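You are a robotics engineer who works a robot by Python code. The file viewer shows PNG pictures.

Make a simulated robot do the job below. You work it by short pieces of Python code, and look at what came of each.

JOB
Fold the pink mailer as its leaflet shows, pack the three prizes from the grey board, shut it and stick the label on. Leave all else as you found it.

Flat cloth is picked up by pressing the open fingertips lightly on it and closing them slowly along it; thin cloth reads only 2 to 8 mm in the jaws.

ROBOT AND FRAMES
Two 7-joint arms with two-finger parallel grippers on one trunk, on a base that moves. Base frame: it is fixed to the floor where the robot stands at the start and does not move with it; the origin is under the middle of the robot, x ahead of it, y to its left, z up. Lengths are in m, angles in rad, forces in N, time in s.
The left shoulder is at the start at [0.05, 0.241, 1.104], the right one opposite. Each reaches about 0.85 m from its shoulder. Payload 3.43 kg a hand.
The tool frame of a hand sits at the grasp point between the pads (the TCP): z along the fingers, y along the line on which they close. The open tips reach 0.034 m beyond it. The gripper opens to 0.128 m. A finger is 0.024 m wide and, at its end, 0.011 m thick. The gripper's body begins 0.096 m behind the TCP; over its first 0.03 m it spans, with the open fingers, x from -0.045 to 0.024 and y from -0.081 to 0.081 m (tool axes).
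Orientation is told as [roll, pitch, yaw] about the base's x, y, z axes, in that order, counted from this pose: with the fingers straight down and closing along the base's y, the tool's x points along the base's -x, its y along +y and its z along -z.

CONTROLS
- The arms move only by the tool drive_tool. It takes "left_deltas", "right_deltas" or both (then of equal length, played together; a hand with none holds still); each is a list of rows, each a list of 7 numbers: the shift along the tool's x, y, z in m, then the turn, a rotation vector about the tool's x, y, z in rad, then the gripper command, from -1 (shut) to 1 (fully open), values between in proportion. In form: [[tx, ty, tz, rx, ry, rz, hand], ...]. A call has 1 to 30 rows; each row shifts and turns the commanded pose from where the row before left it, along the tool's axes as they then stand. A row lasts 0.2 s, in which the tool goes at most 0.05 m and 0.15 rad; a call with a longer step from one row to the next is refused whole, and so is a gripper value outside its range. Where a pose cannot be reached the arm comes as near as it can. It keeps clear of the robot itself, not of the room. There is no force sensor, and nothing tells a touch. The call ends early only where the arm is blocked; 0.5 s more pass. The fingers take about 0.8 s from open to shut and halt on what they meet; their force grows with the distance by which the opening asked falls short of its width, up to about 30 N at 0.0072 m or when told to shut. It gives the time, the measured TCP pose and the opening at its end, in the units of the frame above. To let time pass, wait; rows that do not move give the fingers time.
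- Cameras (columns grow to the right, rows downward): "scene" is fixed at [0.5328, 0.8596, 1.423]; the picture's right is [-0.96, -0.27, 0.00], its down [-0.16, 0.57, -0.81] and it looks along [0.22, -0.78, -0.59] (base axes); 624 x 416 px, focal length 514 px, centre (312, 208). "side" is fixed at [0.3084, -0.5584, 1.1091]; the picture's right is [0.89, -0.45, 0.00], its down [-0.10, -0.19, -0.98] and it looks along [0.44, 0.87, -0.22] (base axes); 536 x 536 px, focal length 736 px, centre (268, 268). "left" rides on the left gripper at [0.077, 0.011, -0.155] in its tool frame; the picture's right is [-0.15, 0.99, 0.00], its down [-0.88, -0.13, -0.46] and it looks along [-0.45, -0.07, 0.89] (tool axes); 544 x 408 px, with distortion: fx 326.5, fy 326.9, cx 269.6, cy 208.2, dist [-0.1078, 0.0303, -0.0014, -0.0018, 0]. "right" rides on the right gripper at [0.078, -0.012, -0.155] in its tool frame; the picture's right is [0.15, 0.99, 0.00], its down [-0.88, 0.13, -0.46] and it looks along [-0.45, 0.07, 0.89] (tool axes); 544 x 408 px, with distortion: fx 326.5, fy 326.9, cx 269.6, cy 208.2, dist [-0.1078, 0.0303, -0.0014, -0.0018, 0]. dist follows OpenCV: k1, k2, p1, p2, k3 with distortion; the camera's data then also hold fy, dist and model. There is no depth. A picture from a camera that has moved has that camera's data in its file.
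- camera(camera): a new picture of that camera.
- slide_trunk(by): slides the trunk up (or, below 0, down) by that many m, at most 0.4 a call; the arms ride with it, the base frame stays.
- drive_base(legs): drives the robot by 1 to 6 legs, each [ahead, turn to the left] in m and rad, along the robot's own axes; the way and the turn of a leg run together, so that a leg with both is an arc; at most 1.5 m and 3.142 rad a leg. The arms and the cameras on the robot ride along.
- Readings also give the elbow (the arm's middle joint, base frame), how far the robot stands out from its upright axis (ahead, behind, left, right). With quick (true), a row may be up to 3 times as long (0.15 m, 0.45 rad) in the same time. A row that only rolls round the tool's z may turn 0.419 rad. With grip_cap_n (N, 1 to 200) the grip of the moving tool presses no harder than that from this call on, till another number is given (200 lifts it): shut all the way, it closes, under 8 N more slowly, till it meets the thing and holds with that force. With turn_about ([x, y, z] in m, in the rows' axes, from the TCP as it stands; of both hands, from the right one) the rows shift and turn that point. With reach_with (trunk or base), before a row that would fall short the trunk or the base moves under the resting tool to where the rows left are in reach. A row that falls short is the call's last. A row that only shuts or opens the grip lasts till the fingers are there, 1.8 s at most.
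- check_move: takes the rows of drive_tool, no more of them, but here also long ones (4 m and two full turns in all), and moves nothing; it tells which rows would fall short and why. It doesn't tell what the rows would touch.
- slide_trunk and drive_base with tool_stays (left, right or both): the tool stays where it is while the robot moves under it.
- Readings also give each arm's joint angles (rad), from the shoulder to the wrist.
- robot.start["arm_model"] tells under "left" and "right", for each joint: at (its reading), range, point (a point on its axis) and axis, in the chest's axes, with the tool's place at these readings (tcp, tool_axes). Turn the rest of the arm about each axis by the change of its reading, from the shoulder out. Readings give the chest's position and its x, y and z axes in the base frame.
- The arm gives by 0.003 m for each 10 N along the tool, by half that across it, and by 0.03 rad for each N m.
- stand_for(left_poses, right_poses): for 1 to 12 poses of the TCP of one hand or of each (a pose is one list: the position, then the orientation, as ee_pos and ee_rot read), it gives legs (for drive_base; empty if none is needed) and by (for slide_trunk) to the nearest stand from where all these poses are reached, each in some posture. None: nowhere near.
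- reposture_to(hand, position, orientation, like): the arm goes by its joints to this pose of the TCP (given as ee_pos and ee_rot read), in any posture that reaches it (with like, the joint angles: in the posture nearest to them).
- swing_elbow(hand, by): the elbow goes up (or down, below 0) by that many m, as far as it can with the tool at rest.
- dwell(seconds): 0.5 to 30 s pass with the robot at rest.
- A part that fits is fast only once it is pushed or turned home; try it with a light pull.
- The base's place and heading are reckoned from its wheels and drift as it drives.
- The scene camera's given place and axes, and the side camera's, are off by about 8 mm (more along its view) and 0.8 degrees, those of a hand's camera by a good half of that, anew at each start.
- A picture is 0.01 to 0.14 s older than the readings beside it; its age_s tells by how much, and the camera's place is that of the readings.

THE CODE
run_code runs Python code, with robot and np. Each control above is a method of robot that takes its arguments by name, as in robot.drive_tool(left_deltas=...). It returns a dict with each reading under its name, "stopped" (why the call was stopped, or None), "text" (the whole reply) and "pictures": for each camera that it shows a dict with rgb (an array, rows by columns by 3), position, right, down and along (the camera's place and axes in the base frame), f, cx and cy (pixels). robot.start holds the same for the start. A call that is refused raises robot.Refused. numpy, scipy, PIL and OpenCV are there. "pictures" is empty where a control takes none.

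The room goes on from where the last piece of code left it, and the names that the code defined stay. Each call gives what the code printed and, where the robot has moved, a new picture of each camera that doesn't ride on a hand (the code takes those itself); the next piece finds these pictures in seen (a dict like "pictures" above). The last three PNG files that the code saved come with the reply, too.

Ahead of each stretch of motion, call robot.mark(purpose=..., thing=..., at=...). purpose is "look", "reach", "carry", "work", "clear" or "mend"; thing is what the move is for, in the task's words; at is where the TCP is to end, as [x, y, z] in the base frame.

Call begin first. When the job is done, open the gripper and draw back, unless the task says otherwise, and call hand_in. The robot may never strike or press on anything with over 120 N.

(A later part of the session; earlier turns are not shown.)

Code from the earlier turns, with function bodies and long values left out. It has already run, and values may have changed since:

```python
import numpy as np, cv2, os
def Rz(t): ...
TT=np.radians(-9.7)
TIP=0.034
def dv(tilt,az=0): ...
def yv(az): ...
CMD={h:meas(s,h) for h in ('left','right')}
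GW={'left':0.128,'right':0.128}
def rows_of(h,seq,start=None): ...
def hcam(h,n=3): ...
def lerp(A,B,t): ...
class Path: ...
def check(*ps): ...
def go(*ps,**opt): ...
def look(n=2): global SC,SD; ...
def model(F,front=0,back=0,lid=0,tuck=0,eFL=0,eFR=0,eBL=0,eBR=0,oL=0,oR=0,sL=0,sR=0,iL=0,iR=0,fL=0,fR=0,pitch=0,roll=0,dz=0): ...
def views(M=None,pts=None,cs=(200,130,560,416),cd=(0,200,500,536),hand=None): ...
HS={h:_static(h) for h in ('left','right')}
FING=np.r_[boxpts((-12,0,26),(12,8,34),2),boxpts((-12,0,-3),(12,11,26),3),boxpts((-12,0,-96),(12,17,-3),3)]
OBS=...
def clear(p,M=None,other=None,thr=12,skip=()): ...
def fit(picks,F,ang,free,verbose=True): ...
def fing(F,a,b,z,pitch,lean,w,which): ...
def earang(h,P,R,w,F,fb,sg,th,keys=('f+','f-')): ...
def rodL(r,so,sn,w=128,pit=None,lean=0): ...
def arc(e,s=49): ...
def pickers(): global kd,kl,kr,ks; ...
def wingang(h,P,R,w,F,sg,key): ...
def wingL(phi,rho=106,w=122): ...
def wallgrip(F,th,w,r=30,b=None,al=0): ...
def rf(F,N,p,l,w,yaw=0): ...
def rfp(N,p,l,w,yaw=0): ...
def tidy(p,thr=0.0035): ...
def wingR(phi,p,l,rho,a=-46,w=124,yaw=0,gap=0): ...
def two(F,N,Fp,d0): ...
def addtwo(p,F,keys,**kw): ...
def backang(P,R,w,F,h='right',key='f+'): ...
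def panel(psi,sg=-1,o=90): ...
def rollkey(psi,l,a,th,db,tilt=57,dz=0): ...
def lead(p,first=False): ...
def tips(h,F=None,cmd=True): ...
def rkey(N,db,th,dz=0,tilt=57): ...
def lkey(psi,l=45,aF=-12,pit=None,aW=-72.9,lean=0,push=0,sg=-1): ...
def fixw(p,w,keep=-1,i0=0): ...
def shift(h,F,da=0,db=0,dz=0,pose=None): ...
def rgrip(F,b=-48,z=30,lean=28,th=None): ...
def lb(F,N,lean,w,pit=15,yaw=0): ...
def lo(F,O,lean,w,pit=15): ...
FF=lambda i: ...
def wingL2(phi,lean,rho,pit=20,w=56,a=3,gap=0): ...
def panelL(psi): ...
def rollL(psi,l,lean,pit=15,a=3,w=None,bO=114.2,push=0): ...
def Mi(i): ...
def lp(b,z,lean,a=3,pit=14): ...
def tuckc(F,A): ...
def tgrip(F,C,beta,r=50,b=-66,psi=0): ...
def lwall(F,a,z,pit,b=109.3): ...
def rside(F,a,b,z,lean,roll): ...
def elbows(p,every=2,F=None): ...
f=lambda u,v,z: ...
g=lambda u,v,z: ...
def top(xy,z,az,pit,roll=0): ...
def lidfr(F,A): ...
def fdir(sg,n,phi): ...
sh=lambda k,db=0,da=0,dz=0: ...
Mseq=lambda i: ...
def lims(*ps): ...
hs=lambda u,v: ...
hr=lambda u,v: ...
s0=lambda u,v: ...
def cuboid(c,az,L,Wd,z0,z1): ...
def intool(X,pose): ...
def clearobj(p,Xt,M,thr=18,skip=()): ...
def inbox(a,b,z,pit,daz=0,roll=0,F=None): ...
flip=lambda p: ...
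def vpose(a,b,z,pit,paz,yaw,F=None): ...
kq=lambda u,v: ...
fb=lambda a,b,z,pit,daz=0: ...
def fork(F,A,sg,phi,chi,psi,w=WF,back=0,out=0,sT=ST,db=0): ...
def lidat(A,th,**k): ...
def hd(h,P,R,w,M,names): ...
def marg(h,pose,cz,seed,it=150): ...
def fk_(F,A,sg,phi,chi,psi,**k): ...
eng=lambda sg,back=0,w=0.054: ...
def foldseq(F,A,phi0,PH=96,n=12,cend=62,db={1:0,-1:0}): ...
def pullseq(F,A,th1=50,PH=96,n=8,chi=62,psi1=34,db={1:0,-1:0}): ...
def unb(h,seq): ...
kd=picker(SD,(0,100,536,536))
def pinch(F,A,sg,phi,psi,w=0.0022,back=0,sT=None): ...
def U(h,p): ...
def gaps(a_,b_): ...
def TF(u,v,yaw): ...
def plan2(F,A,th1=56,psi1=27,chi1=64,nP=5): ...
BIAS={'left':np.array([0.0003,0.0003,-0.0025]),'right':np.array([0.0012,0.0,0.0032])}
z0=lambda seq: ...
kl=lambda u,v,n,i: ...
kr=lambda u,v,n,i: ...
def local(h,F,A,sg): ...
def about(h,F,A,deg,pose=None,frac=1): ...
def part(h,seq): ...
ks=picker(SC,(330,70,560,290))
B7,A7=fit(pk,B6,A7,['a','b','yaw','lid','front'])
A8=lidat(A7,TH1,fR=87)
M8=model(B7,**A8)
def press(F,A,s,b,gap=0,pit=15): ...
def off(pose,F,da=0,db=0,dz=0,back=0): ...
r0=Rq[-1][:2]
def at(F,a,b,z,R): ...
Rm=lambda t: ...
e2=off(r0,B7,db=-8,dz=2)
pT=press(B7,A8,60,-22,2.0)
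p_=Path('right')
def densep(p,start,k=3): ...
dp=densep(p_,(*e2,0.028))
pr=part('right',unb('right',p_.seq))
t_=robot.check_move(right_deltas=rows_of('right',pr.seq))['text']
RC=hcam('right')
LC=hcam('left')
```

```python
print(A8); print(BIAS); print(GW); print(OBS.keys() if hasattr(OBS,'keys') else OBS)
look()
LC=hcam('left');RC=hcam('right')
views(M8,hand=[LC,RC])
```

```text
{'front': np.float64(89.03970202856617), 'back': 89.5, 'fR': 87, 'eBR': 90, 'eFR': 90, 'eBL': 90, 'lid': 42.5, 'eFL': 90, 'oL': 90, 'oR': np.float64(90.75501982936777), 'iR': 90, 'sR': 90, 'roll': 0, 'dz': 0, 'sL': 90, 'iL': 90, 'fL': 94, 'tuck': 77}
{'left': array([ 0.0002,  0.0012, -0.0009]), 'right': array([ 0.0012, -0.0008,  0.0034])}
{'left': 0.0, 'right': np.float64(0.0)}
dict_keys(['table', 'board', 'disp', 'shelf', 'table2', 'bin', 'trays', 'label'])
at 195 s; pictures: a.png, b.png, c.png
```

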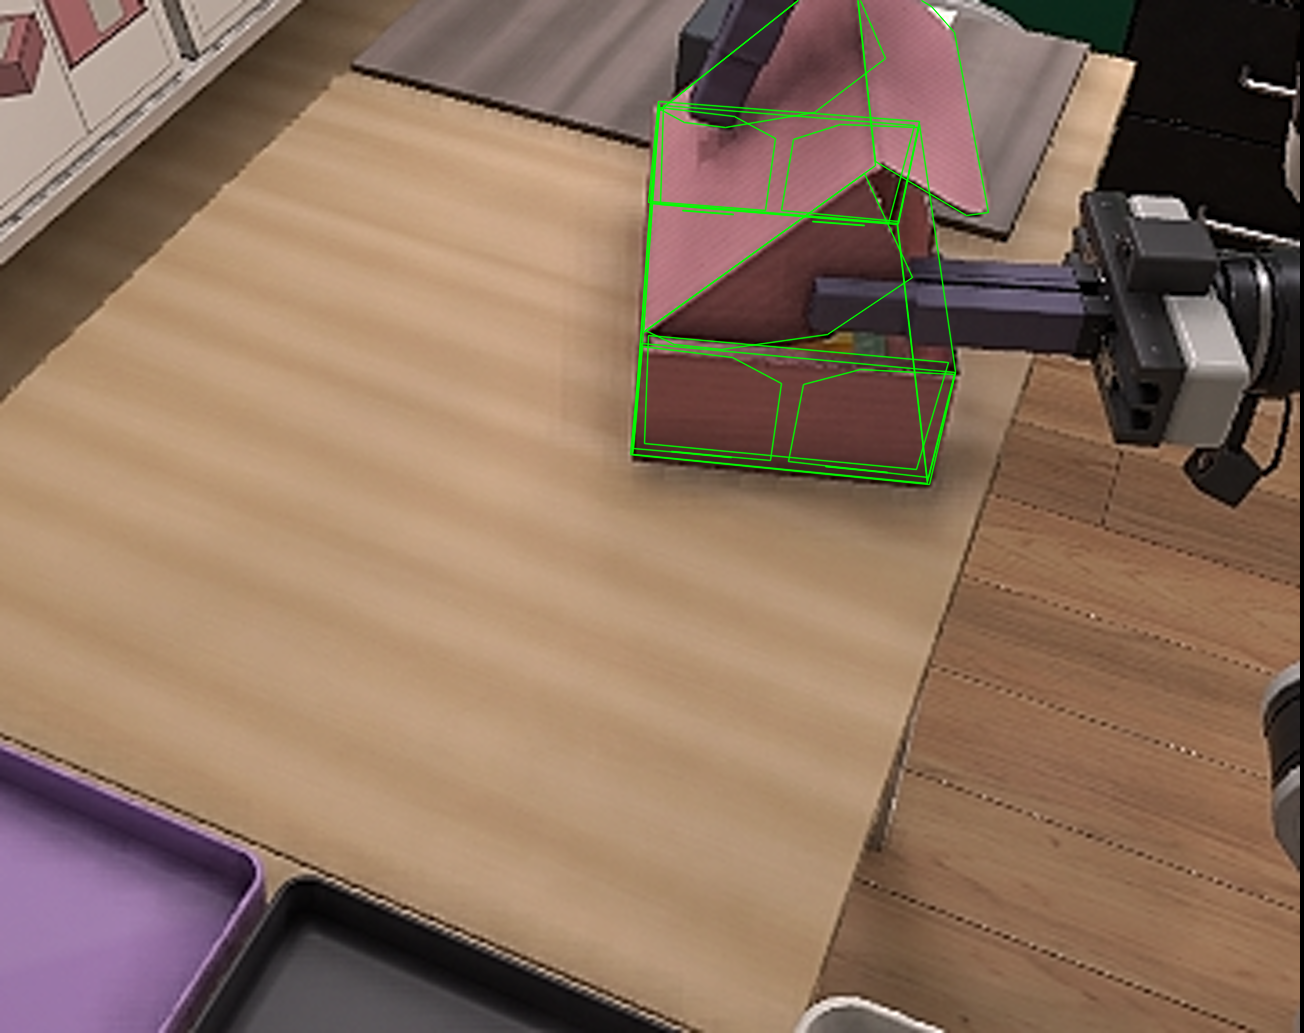

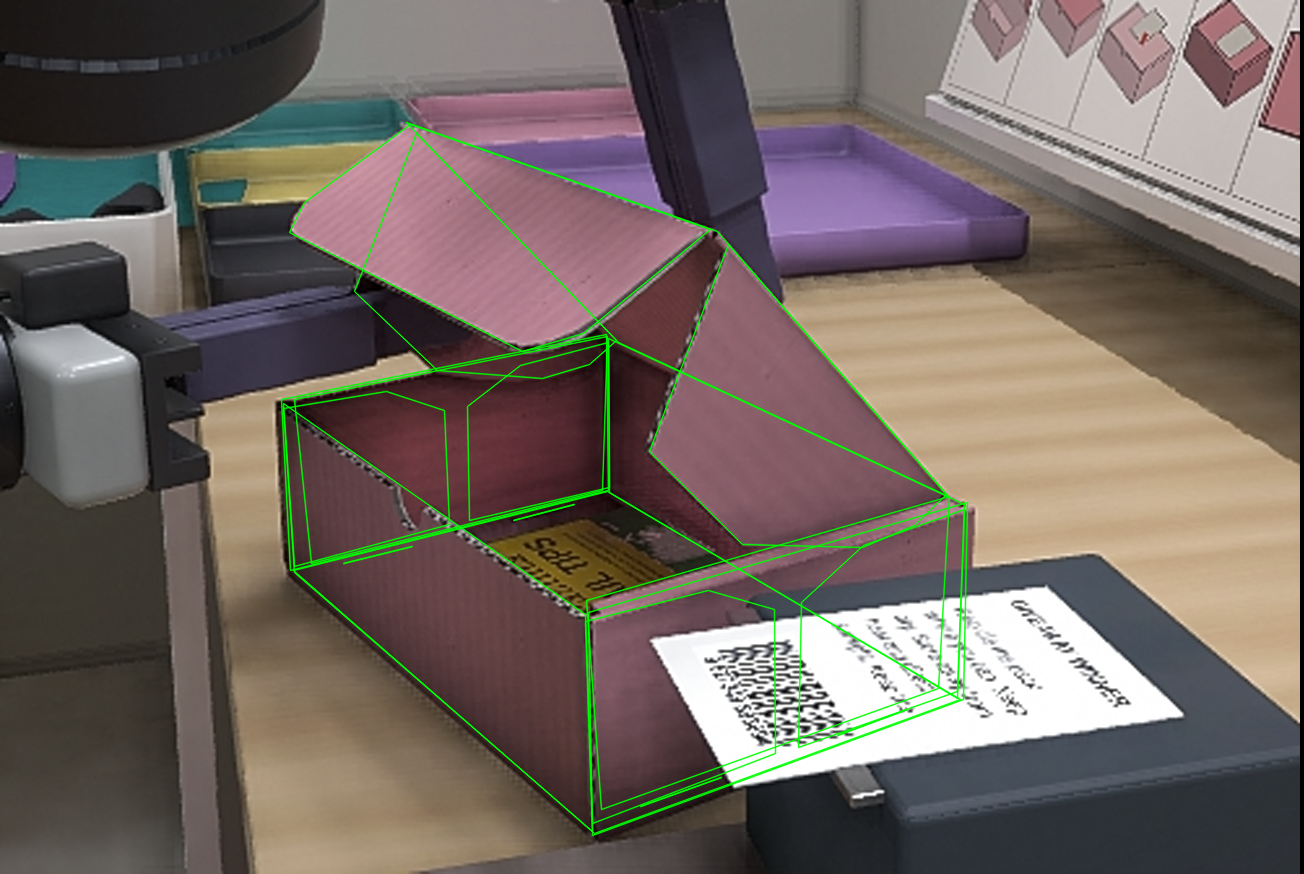

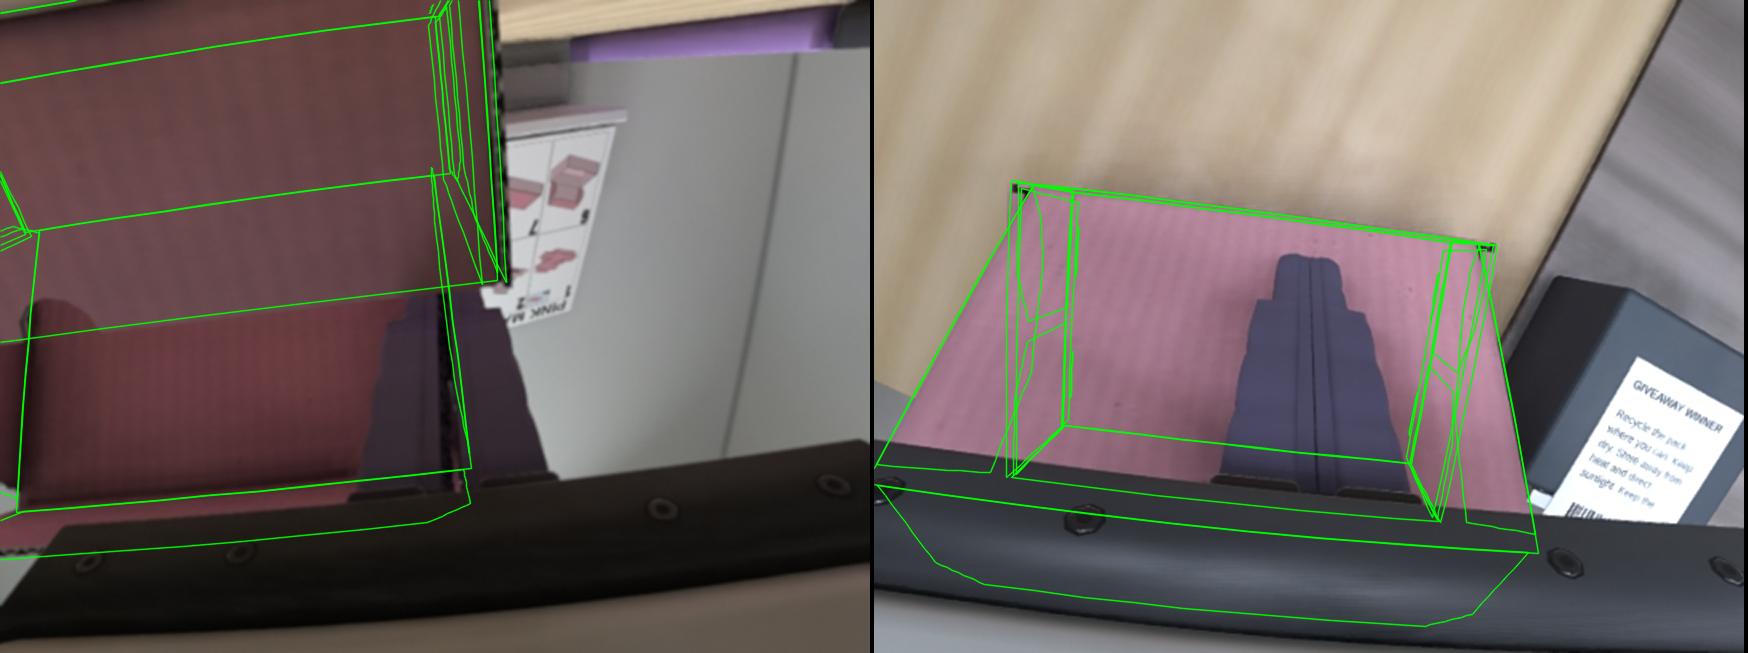

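```python
F=B7
def pusher(F,A,r,b,gap=0,yaw=-35):
    "left hand level, its foremost lower tip corner on the outer face of the tuck, r from the crease"
    Hh,sv,n=lidfr(F,A); C=Hh+139.5*sv; e=np.radians(A['back']+A['lid']+A['tuck'])
    t=np.array([np.cos(e),0,np.sin(e)]); nin=np.array([-np.sin(e),0,np.cos(e)])
    c=C+r*t-nin*(1.1+gap)+np.array([0,b,0.])
    d=dv(90,yaw); yl=yv(yaw)
    return F.tip(*(c-10*yl+np.array([0,0,11.5])),d,yl),c
P,R=CMD['left']; print(np.round(F.R.T@R,2), F.inv(P+TIP*R[:,2]))
pp,c=pusher(F,lidat(A8,36),46,15,10); print(np.round(F.R.T@pp[1],2),c)
for th,ta in ((48,77),(40,77),(36,77),(35,90),(34,100),(33,110),(30,110),(27,110),(23,110)):
    A=lidat(A8,th,tuck=ta); print(th,ta,np.round(pusher(F,A,46,15)[1],1),'tip',np.round(pusher(F,A,64,15,-1.1)[1],1))
print({k:(v.min(0).round(),v.max(0).round()) for k,v in HS['left'].items()},FING.min(0),FING.max(0))
for z in sorted(set(np.round(FING[:,2]))): 
    s=FING[np.round(FING[:,2])==z]; print(z,s[:,0].min(),s[:,0].max(),s[:,1].max(),end=' | ')
```

```text
[[-0.01 -0.05  1.  ]
 [-0.04  1.    0.05]
 [-1.   -0.04 -0.01]] [ -5.2629  98.0969 100.2532]
[[-0.    0.57  0.82]
 [ 0.    0.82 -0.57]
 [-1.   -0.   -0.  ]] [-82.7546  15.     128.092 ]
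48 77 [-62.   15.  150.2] tip [-77.2  15.  140.5]
40 77 [-72.2  15.  130.8] tip [-85.9  15.  119.1]
36 77 [-76.2  15.  120.5] tip [-89.1  15.  107.9]
35 90 [-69.5  15.  110.9] tip [-78.9  15.   95.5]
34 100 [-63.3  15.  104.3] tip [-69.6  15.   87.4]
33 110 [-56.3  15.   99.3] tip [-59.3  15.   81.5]
30 110 [-57.8  15.   92.5] tip [-59.8  15.   74.6]
27 110 [-58.9  15.   85.7] tip [-60.   15.   67.7]
23 110 [-59.8  15.   76.5] tip [-59.7  15.   58.5]
{'body': (array([ -45.,  -81., -160.]), array([ 24.,  81., -96.])), 'wrist': (array([ -58.,  -58., -294.]), array([  58.,   58., -150.])), 'cam': (array([  62.,   -9., -190.]), array([ 106.,   31., -146.]))} [-12.   0. -96.] [12. 17. 34.]
-96.0 -12.0 12.0 17.0 | -93.0 -12.0 12.0 17.0 | -90.0 -12.0 12.0 17.0 | -87.0 -12.0 12.0 17.0 | -84.0 -12.0 12.0 17.0 | -81.0 -12.0 12.0 17.0 | -78.0 -12.0 12.0 17.0 | -75.0 -12.0 12.0 17.0 | -72.0 -12.0 12.0 17.0 | -69.0 -12.0 12.0 17.0 | -66.0 -12.0 12.0 17.0 | -63.0 -12.0 12.0 17.0 | -60.0 -12.0 12.0 17.0 | -57.0 -12.0 12.0 17.0 | -54.0 -12.0 12.0 17.0 | -51.0 -12.0 12.0 17.0 | -48.0 -12.0 12.0 17.0 | -45.0 -12.0 12.0 17.0 | -42.0 -12.0 12.0 17.0 | -39.0 -12.0 12.0 17.0 | -36.0 -12.0 12.0 17.0 | -33.0 -12.0 12.0 17.0 | -30.0 -12.0 12.0 17.0 | -27.0 -12.0 12.0 17.0 | -24.0 -12.0 12.0 17.0 | -21.0 -12.0 12.0 17.0 | -18.0 -12.0 12.0 17.0 | -15.0 -12.0 12.0 17.0 | -12.0 -12.0 12.0 17.0 | -9.0 -12.0 12.0 17.0 | -6.0 -12.0 12.0 17.0 | -3.0 -12.0 12.0 17.0 | 0.0 -12.0 12.0 11.0 | 3.0 -12.0 12.0 11.0 | 7.0 -12.0 12.0 11.0 | 10.0 -12.0 12.0 11.0 | 13.0 -12.0 12.0 11.0 | 16.0 -12.0 12.0 11.0 | 20.0 -12.0 12.0 11.0 | 23.0 -12.0 12.0 11.0 | 26.0 -12.0 12.0 11.0 | 28.0 -12.0 12.0 8.0 | 30.0 -12.0 12.0 8.0 | 32.0 -12.0 12.0 8.0 | 34.0 -12.0 12.0 8.0 |
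at 195 s; pictures: none, as the robot has not moved
```

```python
F=B7; A36=lidat(A8,36,fL=87)
cur=(*CMD['left'],)
pre=U('left',pusher(F,A36,46,10,10)[0])
R1=lerp(cur,pre,0.15)[1]; R2=lerp(cur,pre,0.55)[1]
pl=Path('left').wait(1,0.024)
pl.thru([off(cur,F,back=62),at(F,-112,88,108,R1),at(F,-118,35,136,R2),off(pre,F,da=-14,db=8),pre],ws=[0.024,0.012,0,0,0],step=0.032,rot=0.11)
tidy(pl)
n=len(pl); print(n)
ths=np.interp(np.arange(n),[0,3,n-3,n],[48,48,36,36])
pr=part('right',[(*CMD['right'],0.)]+[(*U('right',press(F,lidat(A8,t),60,-22,0)),0.) for t in ths[1:]])
Mi=lambda i:model(F,**lidat(A8,ths[i],fL=87))
clear(pl,Mi,pr,thr=16); clear(pr,Mi,pl,thr=10,skip=('lid',)); lims(pl,pr); check(pl,pr); elbows(pl,1,F); print(gaps(pl.seq,pr.seq))
# the push itself, for reach
pl2=part('left',[(*U('left',pusher(F,lidat(A8,t,tuck=k),46,10)[0]),0.) for t,k in ((36,77),(35,90),(33,110),(27,110),(23,110))])
elbows(part('left',pl.seq+pl2.seq),1,F)
for (t,k),s in zip(((36,77),(35,90),(33,110),(27,110),(23,110)),pl2.seq): print(t,k,gaps([s],[(*press(F,lidat(A8,t),60,-22,0),0.)]),hd('left',*s,model(F,**lidat(A8,t,tuck=k)),['tuck','front','oL','lid']))
clear(pl2,None,False,thr=25)
```

```text
10
   left ('f+', 'fL') [(0, 2), (1, 2)]
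   left ('f+', 'tuck') [(9, 11)]
   left ('f-', 'tuck') [(9, 14)]
left 10 max step 0.0304 rot 0.1045
right 10 max step 0.0031 rot 0.0000
left 10 rows; model: worst margin 0.00 err 0.0313 end q [ 1.62  0.52 -2.35  2.39 -0.59 -1.55  2.09]
right 10 rows; model: worst margin 0.35 err 0.0000 end q [ 1.69  0.05 -1.55  1.08 -1.68  1.49  0.89]
left hand would fall short: row 2, 3, 4 (row 2: joint 3, 6 at its end (1 is at the shoulder); short by 0.019 m and 0.0 rad; another posture of the arm reaches the last pose; with reach_with the robot looks for a place from which the rows are in reach)
0 [ -5.  98. 100.] w 24 [ 1.73  0.08 -2.49  2.09  0.21 -2.01  2.61] elbow [0.36 0.25 1.14] cam 0.81 e 0.000
1 [-36.  97. 101.] w 24 [ 1.85 -0.11 -2.57  2.16  0.46 -2.01  2.83] elbow [0.35 0.2  1.17] cam 0.76 e 0.009
2 [-66.  95. 102.] w 24 [ 1.93 -0.28 -2.57  2.23  0.68 -2.01  3.  ] elbow [0.33 0.15 1.19] cam 0.71 e 0.017
3 [-96.  90. 106.] w 16 [ 1.95 -0.3  -2.57  2.3   0.66 -2.01  3.  ] elbow [0.33 0.14 1.2 ] cam 0.70 e 0.028
4 [-112.   74.  115.] w 9 [ 2.   -0.32 -2.57  2.37  0.59 -2.01  3.  ] elbow [0.32 0.13 1.21] cam 0.70 e 0.031
5 [-116.   53.  126.] w 4 [ 2.04 -0.34 -2.57  2.41  0.52 -2.01  3.  ] elbow [0.31 0.13 1.22] cam 0.69 e 0.024
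6 [-115.   37.  134.] w 0 [ 2.07 -0.36 -2.57  2.44  0.45 -2.01  3.  ] elbow [0.31 0.12 1.22] cam 0.69 e 0.019
7 [-112.   24.  138.] w 0 [ 1.66  0.23 -2.45  2.45 -0.37 -1.99  2.23] elbow [0.35 0.3  1.12] cam 0.86 e 0.000
8 [-106.   15.  139.] w 0 [ 1.65  0.39 -2.43  2.44 -0.53 -1.77  2.14] elbow [0.34 0.35 1.11] cam 0.91 e 0.000
9 [-89.   1. 140.] w 0 [ 1.62  0.52 -2.35  2.39 -0.59 -1.55  2.09] elbow [0.33 0.38 1.1 ] cam 0.94 e 0.000
[93, 104, 121, 141, 140, 125, 112, 101, 93, 80]
0 [ -5.  98. 100.] w 24 [ 1.73  0.08 -2.49  2.09  0.21 -2.01  2.61] elbow [0.36 0.25 1.14] cam 0.81 e 0.000
1 [-36.  97. 101.] w 24 [ 1.85 -0.11 -2.57  2.16  0.46 -2.01  2.83] elbow [0.35 0.2  1.17] cam 0.76 e 0.009
2 [-66.  95. 102.] w 24 [ 1.93 -0.28 -2.57  2.23  0.68 -2.01  3.  ] elbow [0.33 0.15 1.19] cam 0.71 e 0.017
3 [-96.  90. 106.] w 16 [ 1.95 -0.3  -2.57  2.3   0.66 -2.01  3.  ] elbow [0.33 0.14 1.2 ] cam 0.70 e 0.028
4 [-112.   74.  115.] w 9 [ 2.   -0.32 -2.57  2.37  0.59 -2.01  3.  ] elbow [0.32 0.13 1.21] cam 0.70 e 0.031
5 [-116.   53.  126.] w 4 [ 2.04 -0.34 -2.57  2.41  0.52 -2.01  3.  ] elbow [0.31 0.13 1.22] cam 0.69 e 0.024
6 [-115.   37.  134.] w 0 [ 2.07 -0.36 -2.57  2.44  0.45 -2.01  3.  ] elbow [0.31 0.12 1.22] cam 0.69 e 0.019
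7 [-112.   24.  138.] w 0 [ 1.66  0.23 -2.45  2.45 -0.37 -1.99  2.23] elbow [0.35 0.3  1.12] cam 0.86 e 0.000
8 [-106.   15.  139.] w 0 [ 1.65  0.39 -2.43  2.44 -0.53 -1.77  2.14] elbow [0.34 0.35 1.11] cam 0.91 e 0.000
9 [-89.   1. 140.] w 0 [ 1.62  0.52 -2.35  2.39 -0.59 -1.55  2.09] elbow [0.33 0.38 1.1 ] cam 0.94 e 0.000
10 [-82.   1. 133.] w 0 [ 1.52  0.59 -2.27  2.36 -0.64 -1.47  2.03] elbow [0.32 0.4  1.08] cam 0.96 e 0.000
11 [-76.   1. 123.] w 0 [ 1.43  0.64 -2.19  2.32 -0.68 -1.39  1.98] elbow [0.3  0.41 1.05] cam 0.97 e 0.000
12 [-62.   1. 112.] w 0 [ 1.34  0.67 -2.12  2.26 -0.72 -1.31  1.96] elbow [0.29 0.42 1.04] cam 0.98 e 0.000
13 [-65.   1.  98.] w 0 [ 1.25  0.69 -2.06  2.23 -0.77 -1.27  1.93] elbow [0.28 0.43 1.01] cam 0.99 e 0.000
14 [-66.   1.  89.] w 0 [ 1.17  0.71 -2.    2.21 -0.81 -1.24  1.91] elbow [0.27 0.43 1.  ] cam 0.99 e 0.000
36 77 [87] {'tuck': 1, 'front': 52, 'oL': 84, 'lid': 36}
35 90 [83] {'tuck': 1, 'front': 42, 'oL': 75, 'lid': 30}
33 110 [72] {'tuck': 2, 'front': 31, 'oL': 60, 'lid': 23}
27 110 [74] {'tuck': 2, 'front': 17, 'oL': 59, 'lid': 21}
23 110 [75] {'tuck': 2, 'front': 8, 'oL': 60, 'lid': 21}
at 195 s; pictures: scene, side
```

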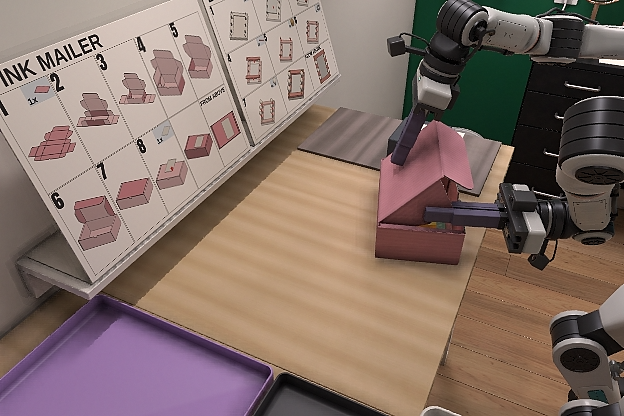

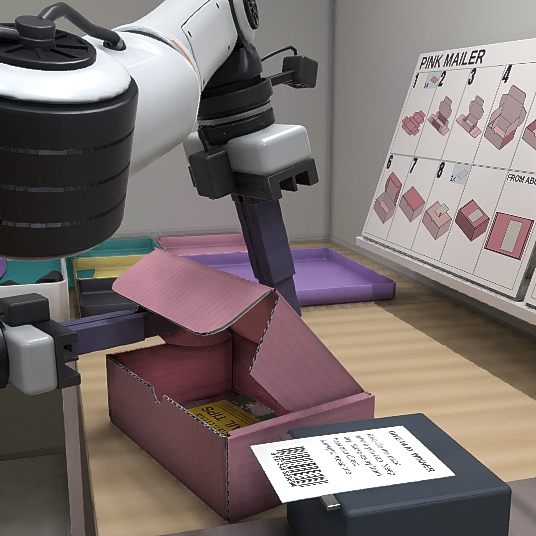

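```python
def hpose(F,a,b,z,yaw,pit): return F.tip(a,b,z,dv(90-pit,yaw),yv(yaw))
pre=U('left',pusher(F,A36,46,10,10)[0])
pl=Path('left').wait(1,0.030)
for v,w in (((-28,98,98,-3,5),0.030),((-54,96,97,-10,9),0.030),((-80,90,99,-18,11),0.020),((-102,76,107,-25,10),0.008),((-114,55,120,-31,7),0),((-114,33,132,-35,3),0),((-104,14,139,-35,0),0)):
    pl.to(hpose(F,*v),w,n=1)
pl.to(pre,0,n=1)
n=len(pl); print(n)
ths=np.interp(np.arange(n),[0,3,n-2,n],[48,48,36,36])
pr=part('right',[(*CMD['right'],0.)]+[(*U('right',press(F,lidat(A8,t),60,-22,0)),0.) for t in ths[1:]])
Mi=lambda i:model(F,**lidat(A8,ths[i],fL=87))
clear(pl,Mi,pr,thr=18); clear(pr,Mi,pl,thr=10,skip=('lid',)); lims(pl,pr); check(pl,pr); elbows(pl,1,F); print(gaps(pl.seq,pr.seq))
```

```text
9
   left ('f+', 'oL') [(0, 18), (1, 16), (2, 15)]
   left ('f+', 'iL') [(0, 17), (1, 16), (2, 15), (3, 18)]
   left ('f+', 'fL') [(0, 5), (1, 6), (2, 4)]
   left ('f-', 'front') [(2, 18)]
   left ('f+', 'tuck') [(8, 11)]
   left ('f-', 'tuck') [(8, 14)]
left 9 max step 0.0254 rot 0.1439
right 9 max step 0.0031 rot 0.0000
left 9 rows; model: worst margin 0.00 err 0.0098 end q [ 1.3   0.7  -2.03  2.39 -0.67 -1.35  1.83]
right 9 rows; model: worst margin 0.35 err 0.0000 end q [ 1.68  0.05 -1.53  1.08 -1.7   1.5   0.89]
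left hand would fall short: row 5 (row 5: joint 3, 4 at its end (1 is at the shoulder); short by 0.01 m and 0.052 rad; another posture of the arm reaches the last pose; with reach_with the robot looks for a place from which the rows are in reach)
0 [ -5.  98. 100.] w 30 [ 1.73  0.08 -2.49  2.09  0.21 -2.01  2.61] elbow [0.36 0.25 1.14] cam 0.81 e 0.000
1 [-28.  98.  98.] w 30 [ 1.73  0.2  -2.46  2.24  0.07 -1.97  2.47] elbow [0.35 0.29 1.14] cam 0.85 e 0.000
2 [-54.  96.  97.] w 30 [ 1.72  0.34 -2.44  2.38 -0.08 -1.9   2.34] elbow [0.35 0.33 1.13] cam 0.89 e 0.000
3 [-80.  90.  99.] w 20 [ 1.7   0.49 -2.45  2.49 -0.27 -1.79  2.21] elbow [0.33 0.38 1.12] cam 0.93 e 0.000
4 [-102.   76.  107.] w 8 [ 1.61  0.6  -2.42  2.51 -0.46 -1.68  2.08] elbow [0.31 0.41 1.1 ] cam 0.96 e 0.008
5 [-114.   55.  120.] w 0 [ 1.52  0.69 -2.35  2.51 -0.62 -1.55  1.97] elbow [0.3  0.43 1.08] cam 0.99 e 0.010
6 [-114.   33.  132.] w 0 [ 1.45  0.74 -2.25  2.51 -0.69 -1.44  1.91] elbow [0.29 0.44 1.06] cam 1.00 e 0.000
7 [-104.   14.  139.] w 0 [ 1.35  0.71 -2.13  2.44 -0.72 -1.41  1.86] elbow [0.29 0.43 1.04] cam 0.99 e 0.000
8 [-89.   1. 140.] w 0 [ 1.3   0.7  -2.03  2.39 -0.67 -1.35  1.83] elbow [0.29 0.43 1.03] cam 0.99 e 0.000
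[90, 100, 115, 134, 139, 130, 111, 92, 80]
at 195 s; pictures: scene, side
```

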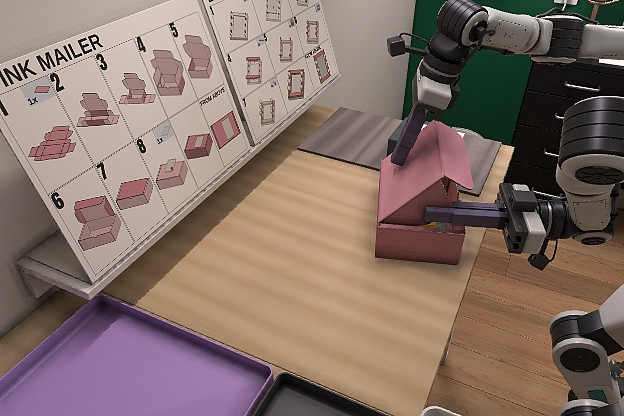

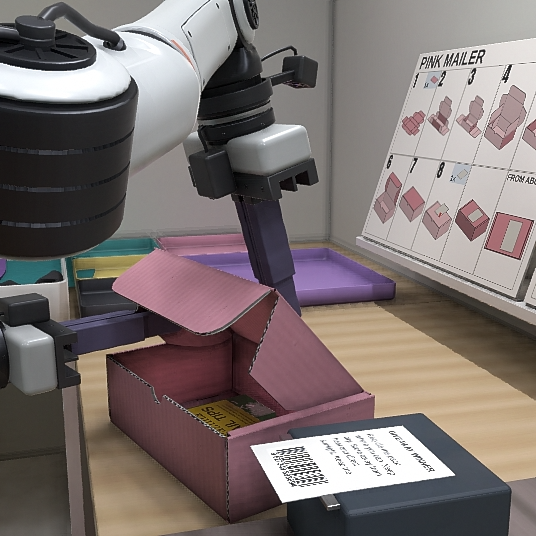

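```python
pl=Path('left').wait(1,0.030)
for v,w in (((-28,98,98,-3,5),0.030),((-54,96,98,-10,7),0.030),((-79,86,100,-17,7),0.020),((-98,66,106,-23,5),0.008),((-109,44,118,-28,3),0),((-111,24,131,-32,1),0),((-103,10,139,-35,0),0)):
    pl.to(hpose(F,*v),w,n=1)
pl.to(pre,0,n=1)
n=len(pl); print(n)
ths=np.interp(np.arange(n),[0,3,n-2,n],[48,48,36,36])
pr=part('right',[(*CMD['right'],0.)]+[(*U('right',press(F,lidat(A8,t),60,-22,0)),0.) for t in ths[1:]])
Mi=lambda i:model(F,**lidat(A8,ths[i],fL=87))
clear(pl,Mi,pr,thr=18); clear(pr,Mi,pl,thr=10,skip=('lid',)); lims(pl,pr); check(pl,pr); elbows(pl,1,F); print(gaps(pl.seq,pr.seq))
for i,s in enumerate(pl.seq): print(i,ths[i],[hd('left',*s,model(F,**lidat(A8,t,fL=87)),['tuck','fL']) for t in (48,ths[i])])
```

```text
9
   left ('f+', 'oL') [(0, 18), (1, 16), (2, 16)]
   left ('f+', 'iL') [(0, 17), (1, 16), (2, 16)]
   left ('f+', 'fL') [(0, 5), (1, 6), (2, 4)]
   left ('f+', 'tuck') [(4, 18), (8, 11)]
   left ('f-', 'tuck') [(8, 14)]
left 9 max step 0.0255 rot 0.1322
right 9 max step 0.0031 rot 0.0000
left 9 rows; model: worst margin 0.00 err 0.0000 end q [ 1.33  0.69 -2.05  2.39 -0.67 -1.36  1.84]
right 9 rows; model: worst margin 0.35 err 0.0000 end q [ 1.68  0.05 -1.53  1.08 -1.7   1.5   0.89]
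every row is in reach
0 [ -5.  98. 100.] w 30 [ 1.73  0.08 -2.49  2.09  0.21 -2.01  2.61] elbow [0.36 0.25 1.14] cam 0.81 e 0.000
1 [-28.  98.  98.] w 30 [ 1.73  0.2  -2.46  2.24  0.07 -1.97  2.47] elbow [0.35 0.29 1.14] cam 0.85 e 0.000
2 [-54.  96.  98.] w 30 [ 1.7   0.33 -2.46  2.36 -0.12 -1.94  2.35] elbow [0.35 0.33 1.12] cam 0.89 e 0.000
3 [-79.  86. 100.] w 20 [ 1.64  0.44 -2.46  2.44 -0.33 -1.88  2.22] elbow [0.34 0.36 1.11] cam 0.92 e 0.000
4 [-98.  66. 106.] w 8 [ 1.55  0.51 -2.42  2.47 -0.52 -1.81  2.09] elbow [0.33 0.38 1.08] cam 0.94 e 0.000
5 [-109.   44.  118.] w 0 [ 1.47  0.58 -2.33  2.47 -0.63 -1.7   1.98] elbow [0.31 0.4  1.06] cam 0.96 e 0.000
6 [-111.   24.  131.] w 0 [ 1.41  0.63 -2.24  2.46 -0.69 -1.57  1.91] elbow [0.3  0.41 1.05] cam 0.97 e 0.000
7 [-103.   10.  139.] w 0 [ 1.38  0.69 -2.15  2.43 -0.7  -1.43  1.88] elbow [0.29 0.42 1.04] cam 0.99 e 0.000
8 [-89.   1. 140.] w 0 [ 1.33  0.69 -2.05  2.39 -0.67 -1.36  1.84] elbow [0.29 0.43 1.03] cam 0.99 e 0.000
[90, 100, 115, 131, 136, 125, 108, 90, 80]
0 48.0 [{'tuck': 25, 'fL': 5}, {'tuck': 25, 'fL': 5}]
1 48.0 [{'tuck': 25, 'fL': 6}, {'tuck': 25, 'fL': 6}]
2 48.0 [{'tuck': 27, 'fL': 4}, {'tuck': 27, 'fL': 4}]
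3 48.0 [{'tuck': 28, 'fL': 24}, {'tuck': 28, 'fL': 24}]
4 45.0 [{'tuck': 26, 'fL': 53}, {'tuck': 18, 'fL': 51}]
5 42.0 [{'tuck': 28, 'fL': 79}, {'tuck': 20, 'fL': 76}]
6 39.0 [{'tuck': 28, 'fL': 93}, {'tuck': 19, 'fL': 93}]
7 36.0 [{'tuck': 20, 'fL': 98}, {'tuck': 19, 'fL': 98}]
8 36.0 [{'tuck': 6, 'fL': 94}, {'tuck': 11, 'fL': 94}]
at 195 s; pictures: scene, side
```

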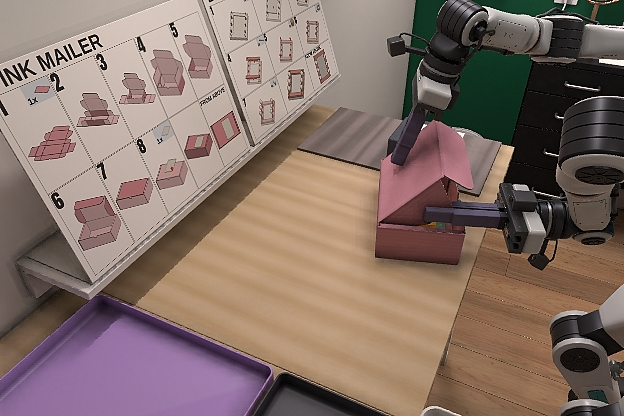

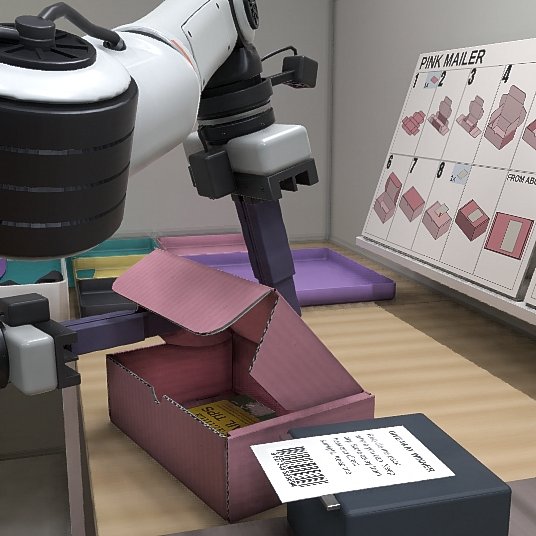

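```python
robot.mark(purpose='work',thing='pink mailer lid: press it down and bring the left fingers to the front tuck',at=[float(x) for x in pl.seq[-1][0]])
r=go(pl,pr)
look(); LC=hcam('left');RC=hcam('right')
M9=model(F,**A36)
views(M9,cs=(330,70,560,290),cd=(0,100,536,536),hand=[LC,RC]); print(tips('left',F,False),tips('right',F,False))
```

```text
left t 198.4 err mm [-0.6 -1.  -2.7] rot [ 0.007 -0.005 -0.005] open 0.0 q [ 1.67  0.48 -2.4   2.39 -0.57 -1.57  2.14]
right t 198.4 err mm [ 0.2 -1.   2.4] rot [-0.    -0.013 -0.003] open 0.0 q [ 1.5   0.02 -1.18  1.09 -2.04  1.7   0.84]
chest [0.0002, -0.0, 1.0984]
(array([-92.6,  -4.5, 137.8]), array([-86.8,   3.7, 137.9])) (array([ 35.3, -17.1, 106.3]), array([ 35.2, -27.1, 106.3]))
at 198 s; pictures: scene, side, a.png, b.png, c.png
```

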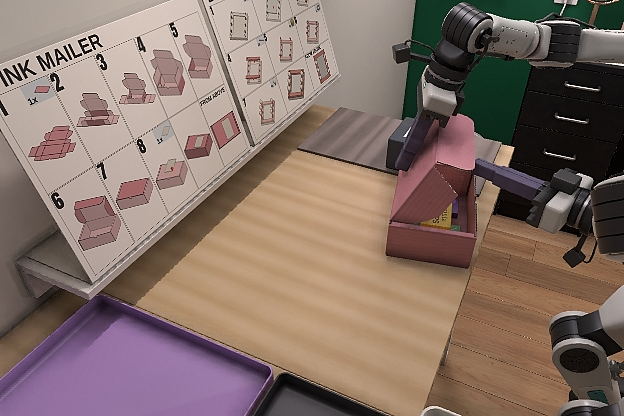

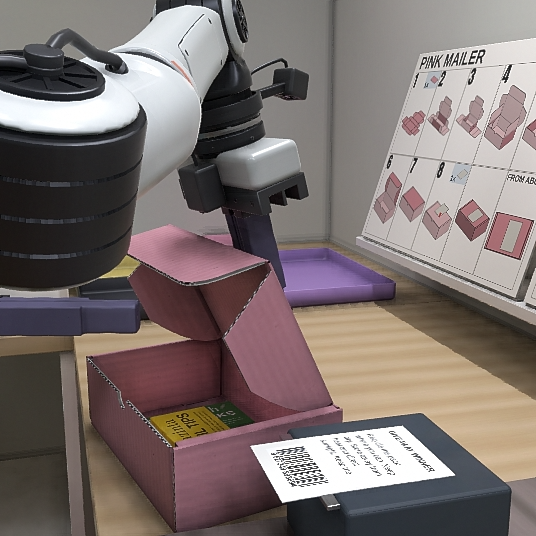

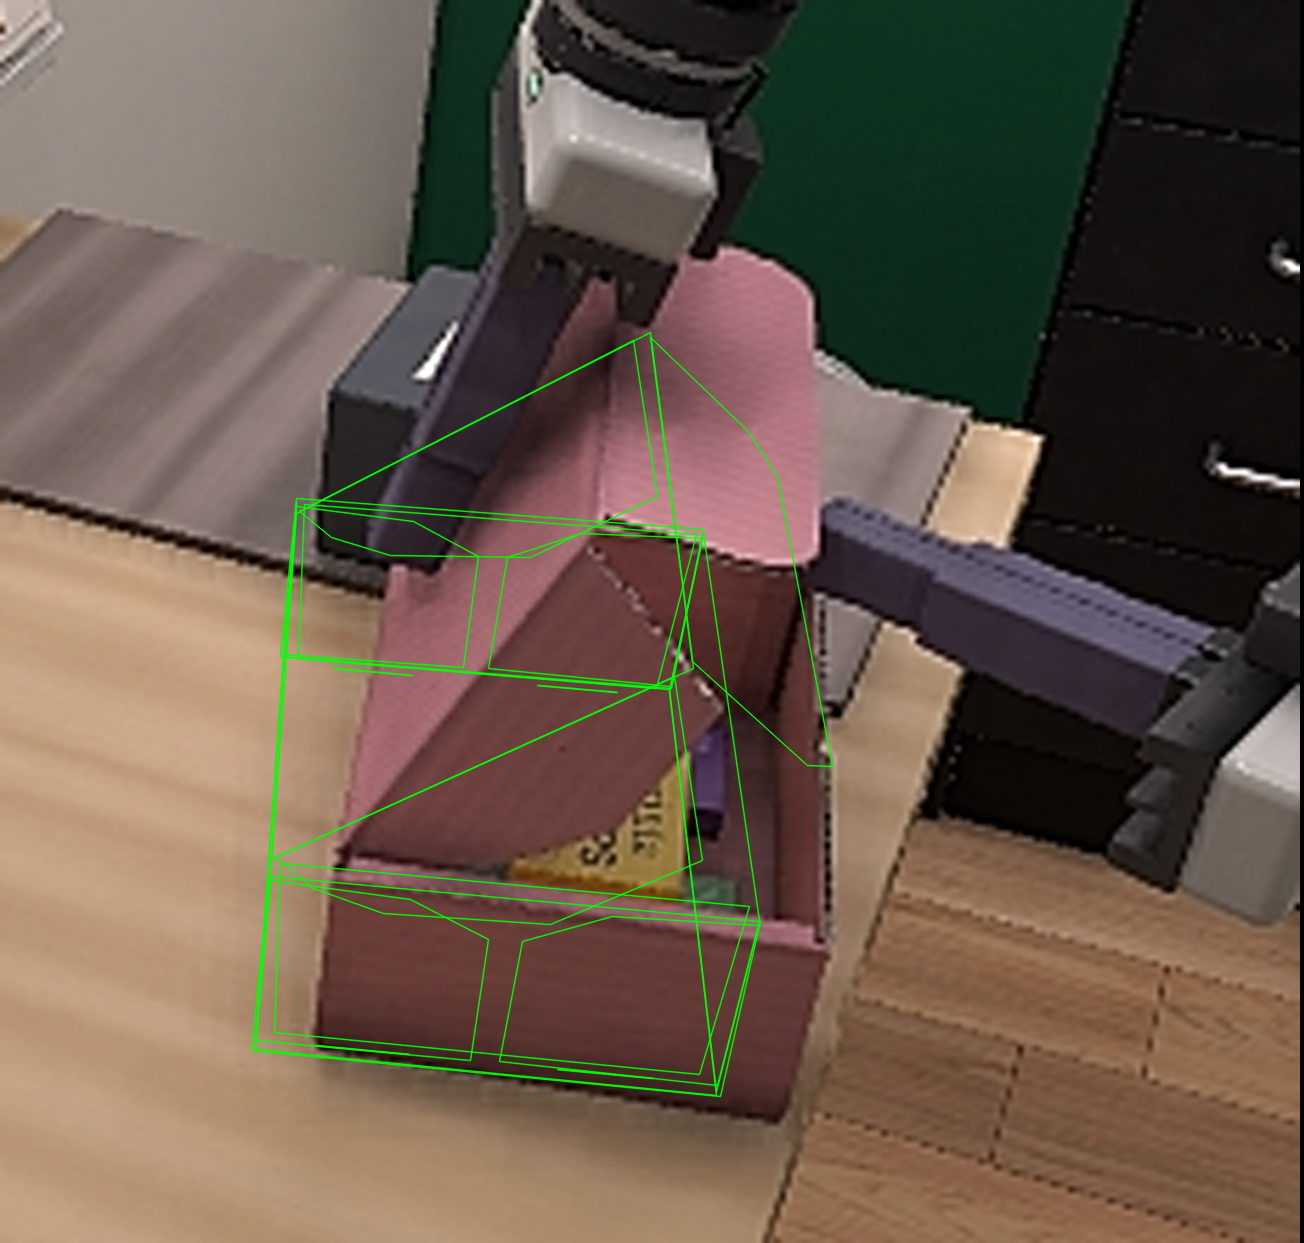

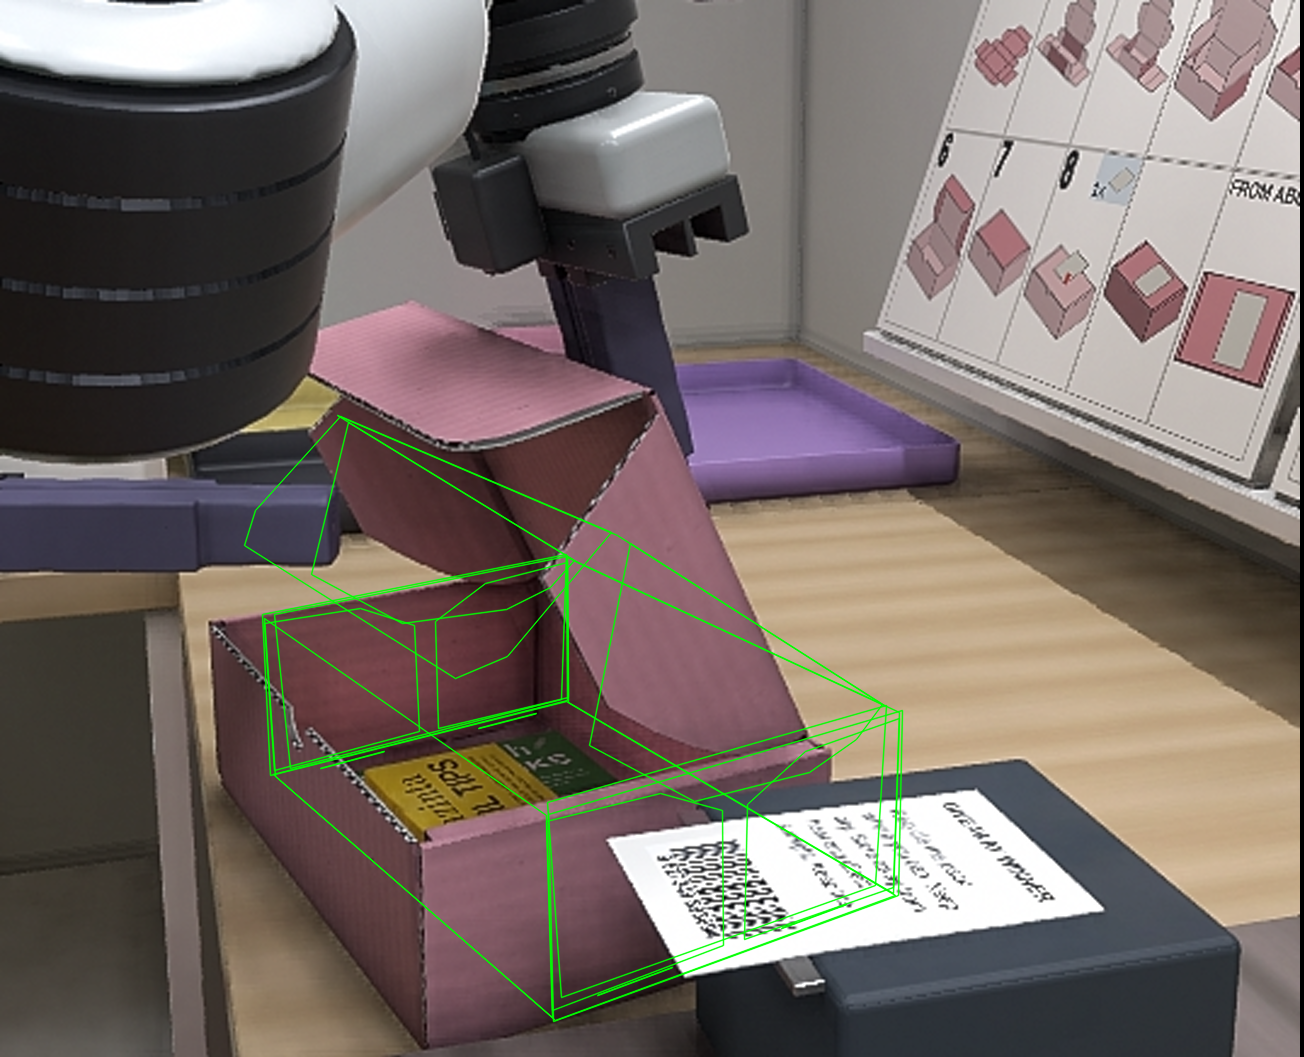

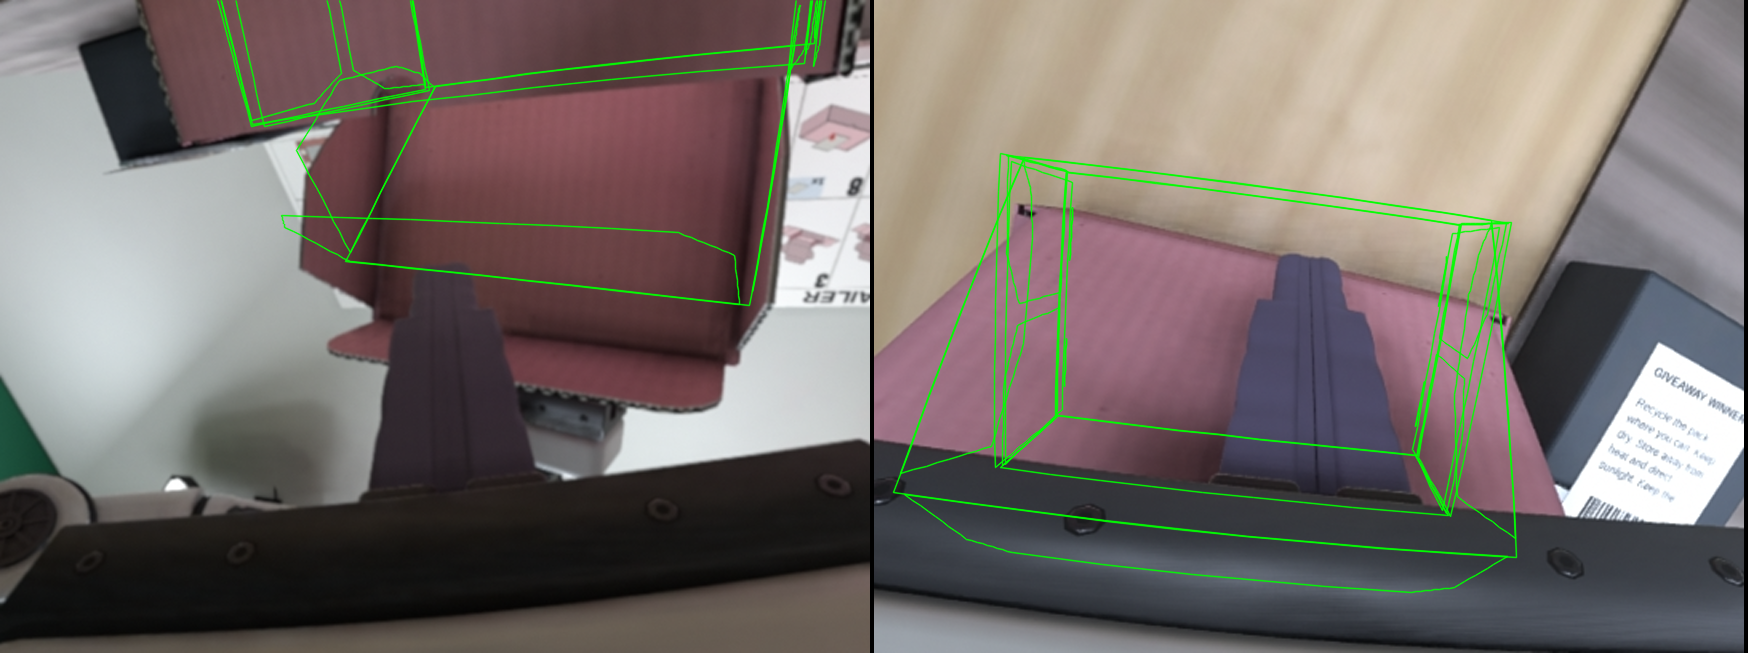

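```python
picks=[ks(317,1047,'oL',1),ks(783,1120,'oL',0),ks(828,947,'oL',3),ks(335,875,'oL',2),ks(604,519,'lid',2),
 kd(427,1047,'oR',0),kd(423,845,'oR',3),kd(831,750,'oR',2),kd(210,622,'oL',3),kd(220,783,'oL',0),kd(653,394,'lid',3),kd(412,303,'lid',2),kd(541,577,'fR',4),kd(608,704,'fR',3),ks(722,710,'fL',4),kd(470,446,'tuck',4),
 kr(1017,204,'oL',2),kr(1508,318,'oR',2)]
B8,A9=fit(picks,B7,dict(A36,fL=87),['a','b','yaw','lid','tuck','fR','fL'])
print(180-A9['back']-A9['lid'], B8.c@Rz(TT), np.degrees(B8.th))
M9=model(B8,**A9)
views(M9,cs=(330,70,560,290),cd=(0,100,536,536),hand=[LC,RC])
for n in ('oL','oR'): print(n,np.round(M9[n][:2]@Rz(TT),4))
for n in ('fL','fR'): print(n,np.round([B8.inv(p) for p in M9[n]]))
print(tips('left',B8,False),tips('right',B8,False))
```

```text
{'a': -30.5, 'b': -1.4, 'yaw': -5.3, 'lid': 25.7, 'tuck': 77.0, 'fR': 84.3, 'fL': 80.8} res px [1.5 1.3 1.6 1.8 0.7 3.1 2.1 3.1 0.8 0.4 1.6 1.8 0.6 0.8 0.3 9.7 0.3 2.3]
64.75157481199528 [0.5191 0.1172 0.8022] 2.654480928650716
oL [[0.4242 0.2115 0.8011]
 [0.5659 0.2426 0.8011]]
oR [[ 0.4724 -0.0082  0.8011]
 [ 0.614   0.0228  0.8011]]
fL [[ 71. 102.  69.]
 [ 56. 105.  66.]
 [ 34. 108.  71.]
 [ -8. 112.  98.]
 [-29. 112. 143.]
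 [ 15. 103. 189.]
 [ 71. 102.  69.]]
fR [[  71. -103.   69.]
 [  56. -104.   66.]
 [  34. -106.   71.]
 [  -9. -109.   98.]
 [ -30. -109.  143.]
 [  15. -103.  189.]
 [  71. -103.   69.]]
(array([-61.5,  -8.8, 137.8]), array([-56.5,  -0.2, 137.9])) (array([ 67. ,  -9.6, 106.3]), array([ 67.9, -19.6, 106.3]))
at 198 s; pictures: a.png, b.png, c.png
```

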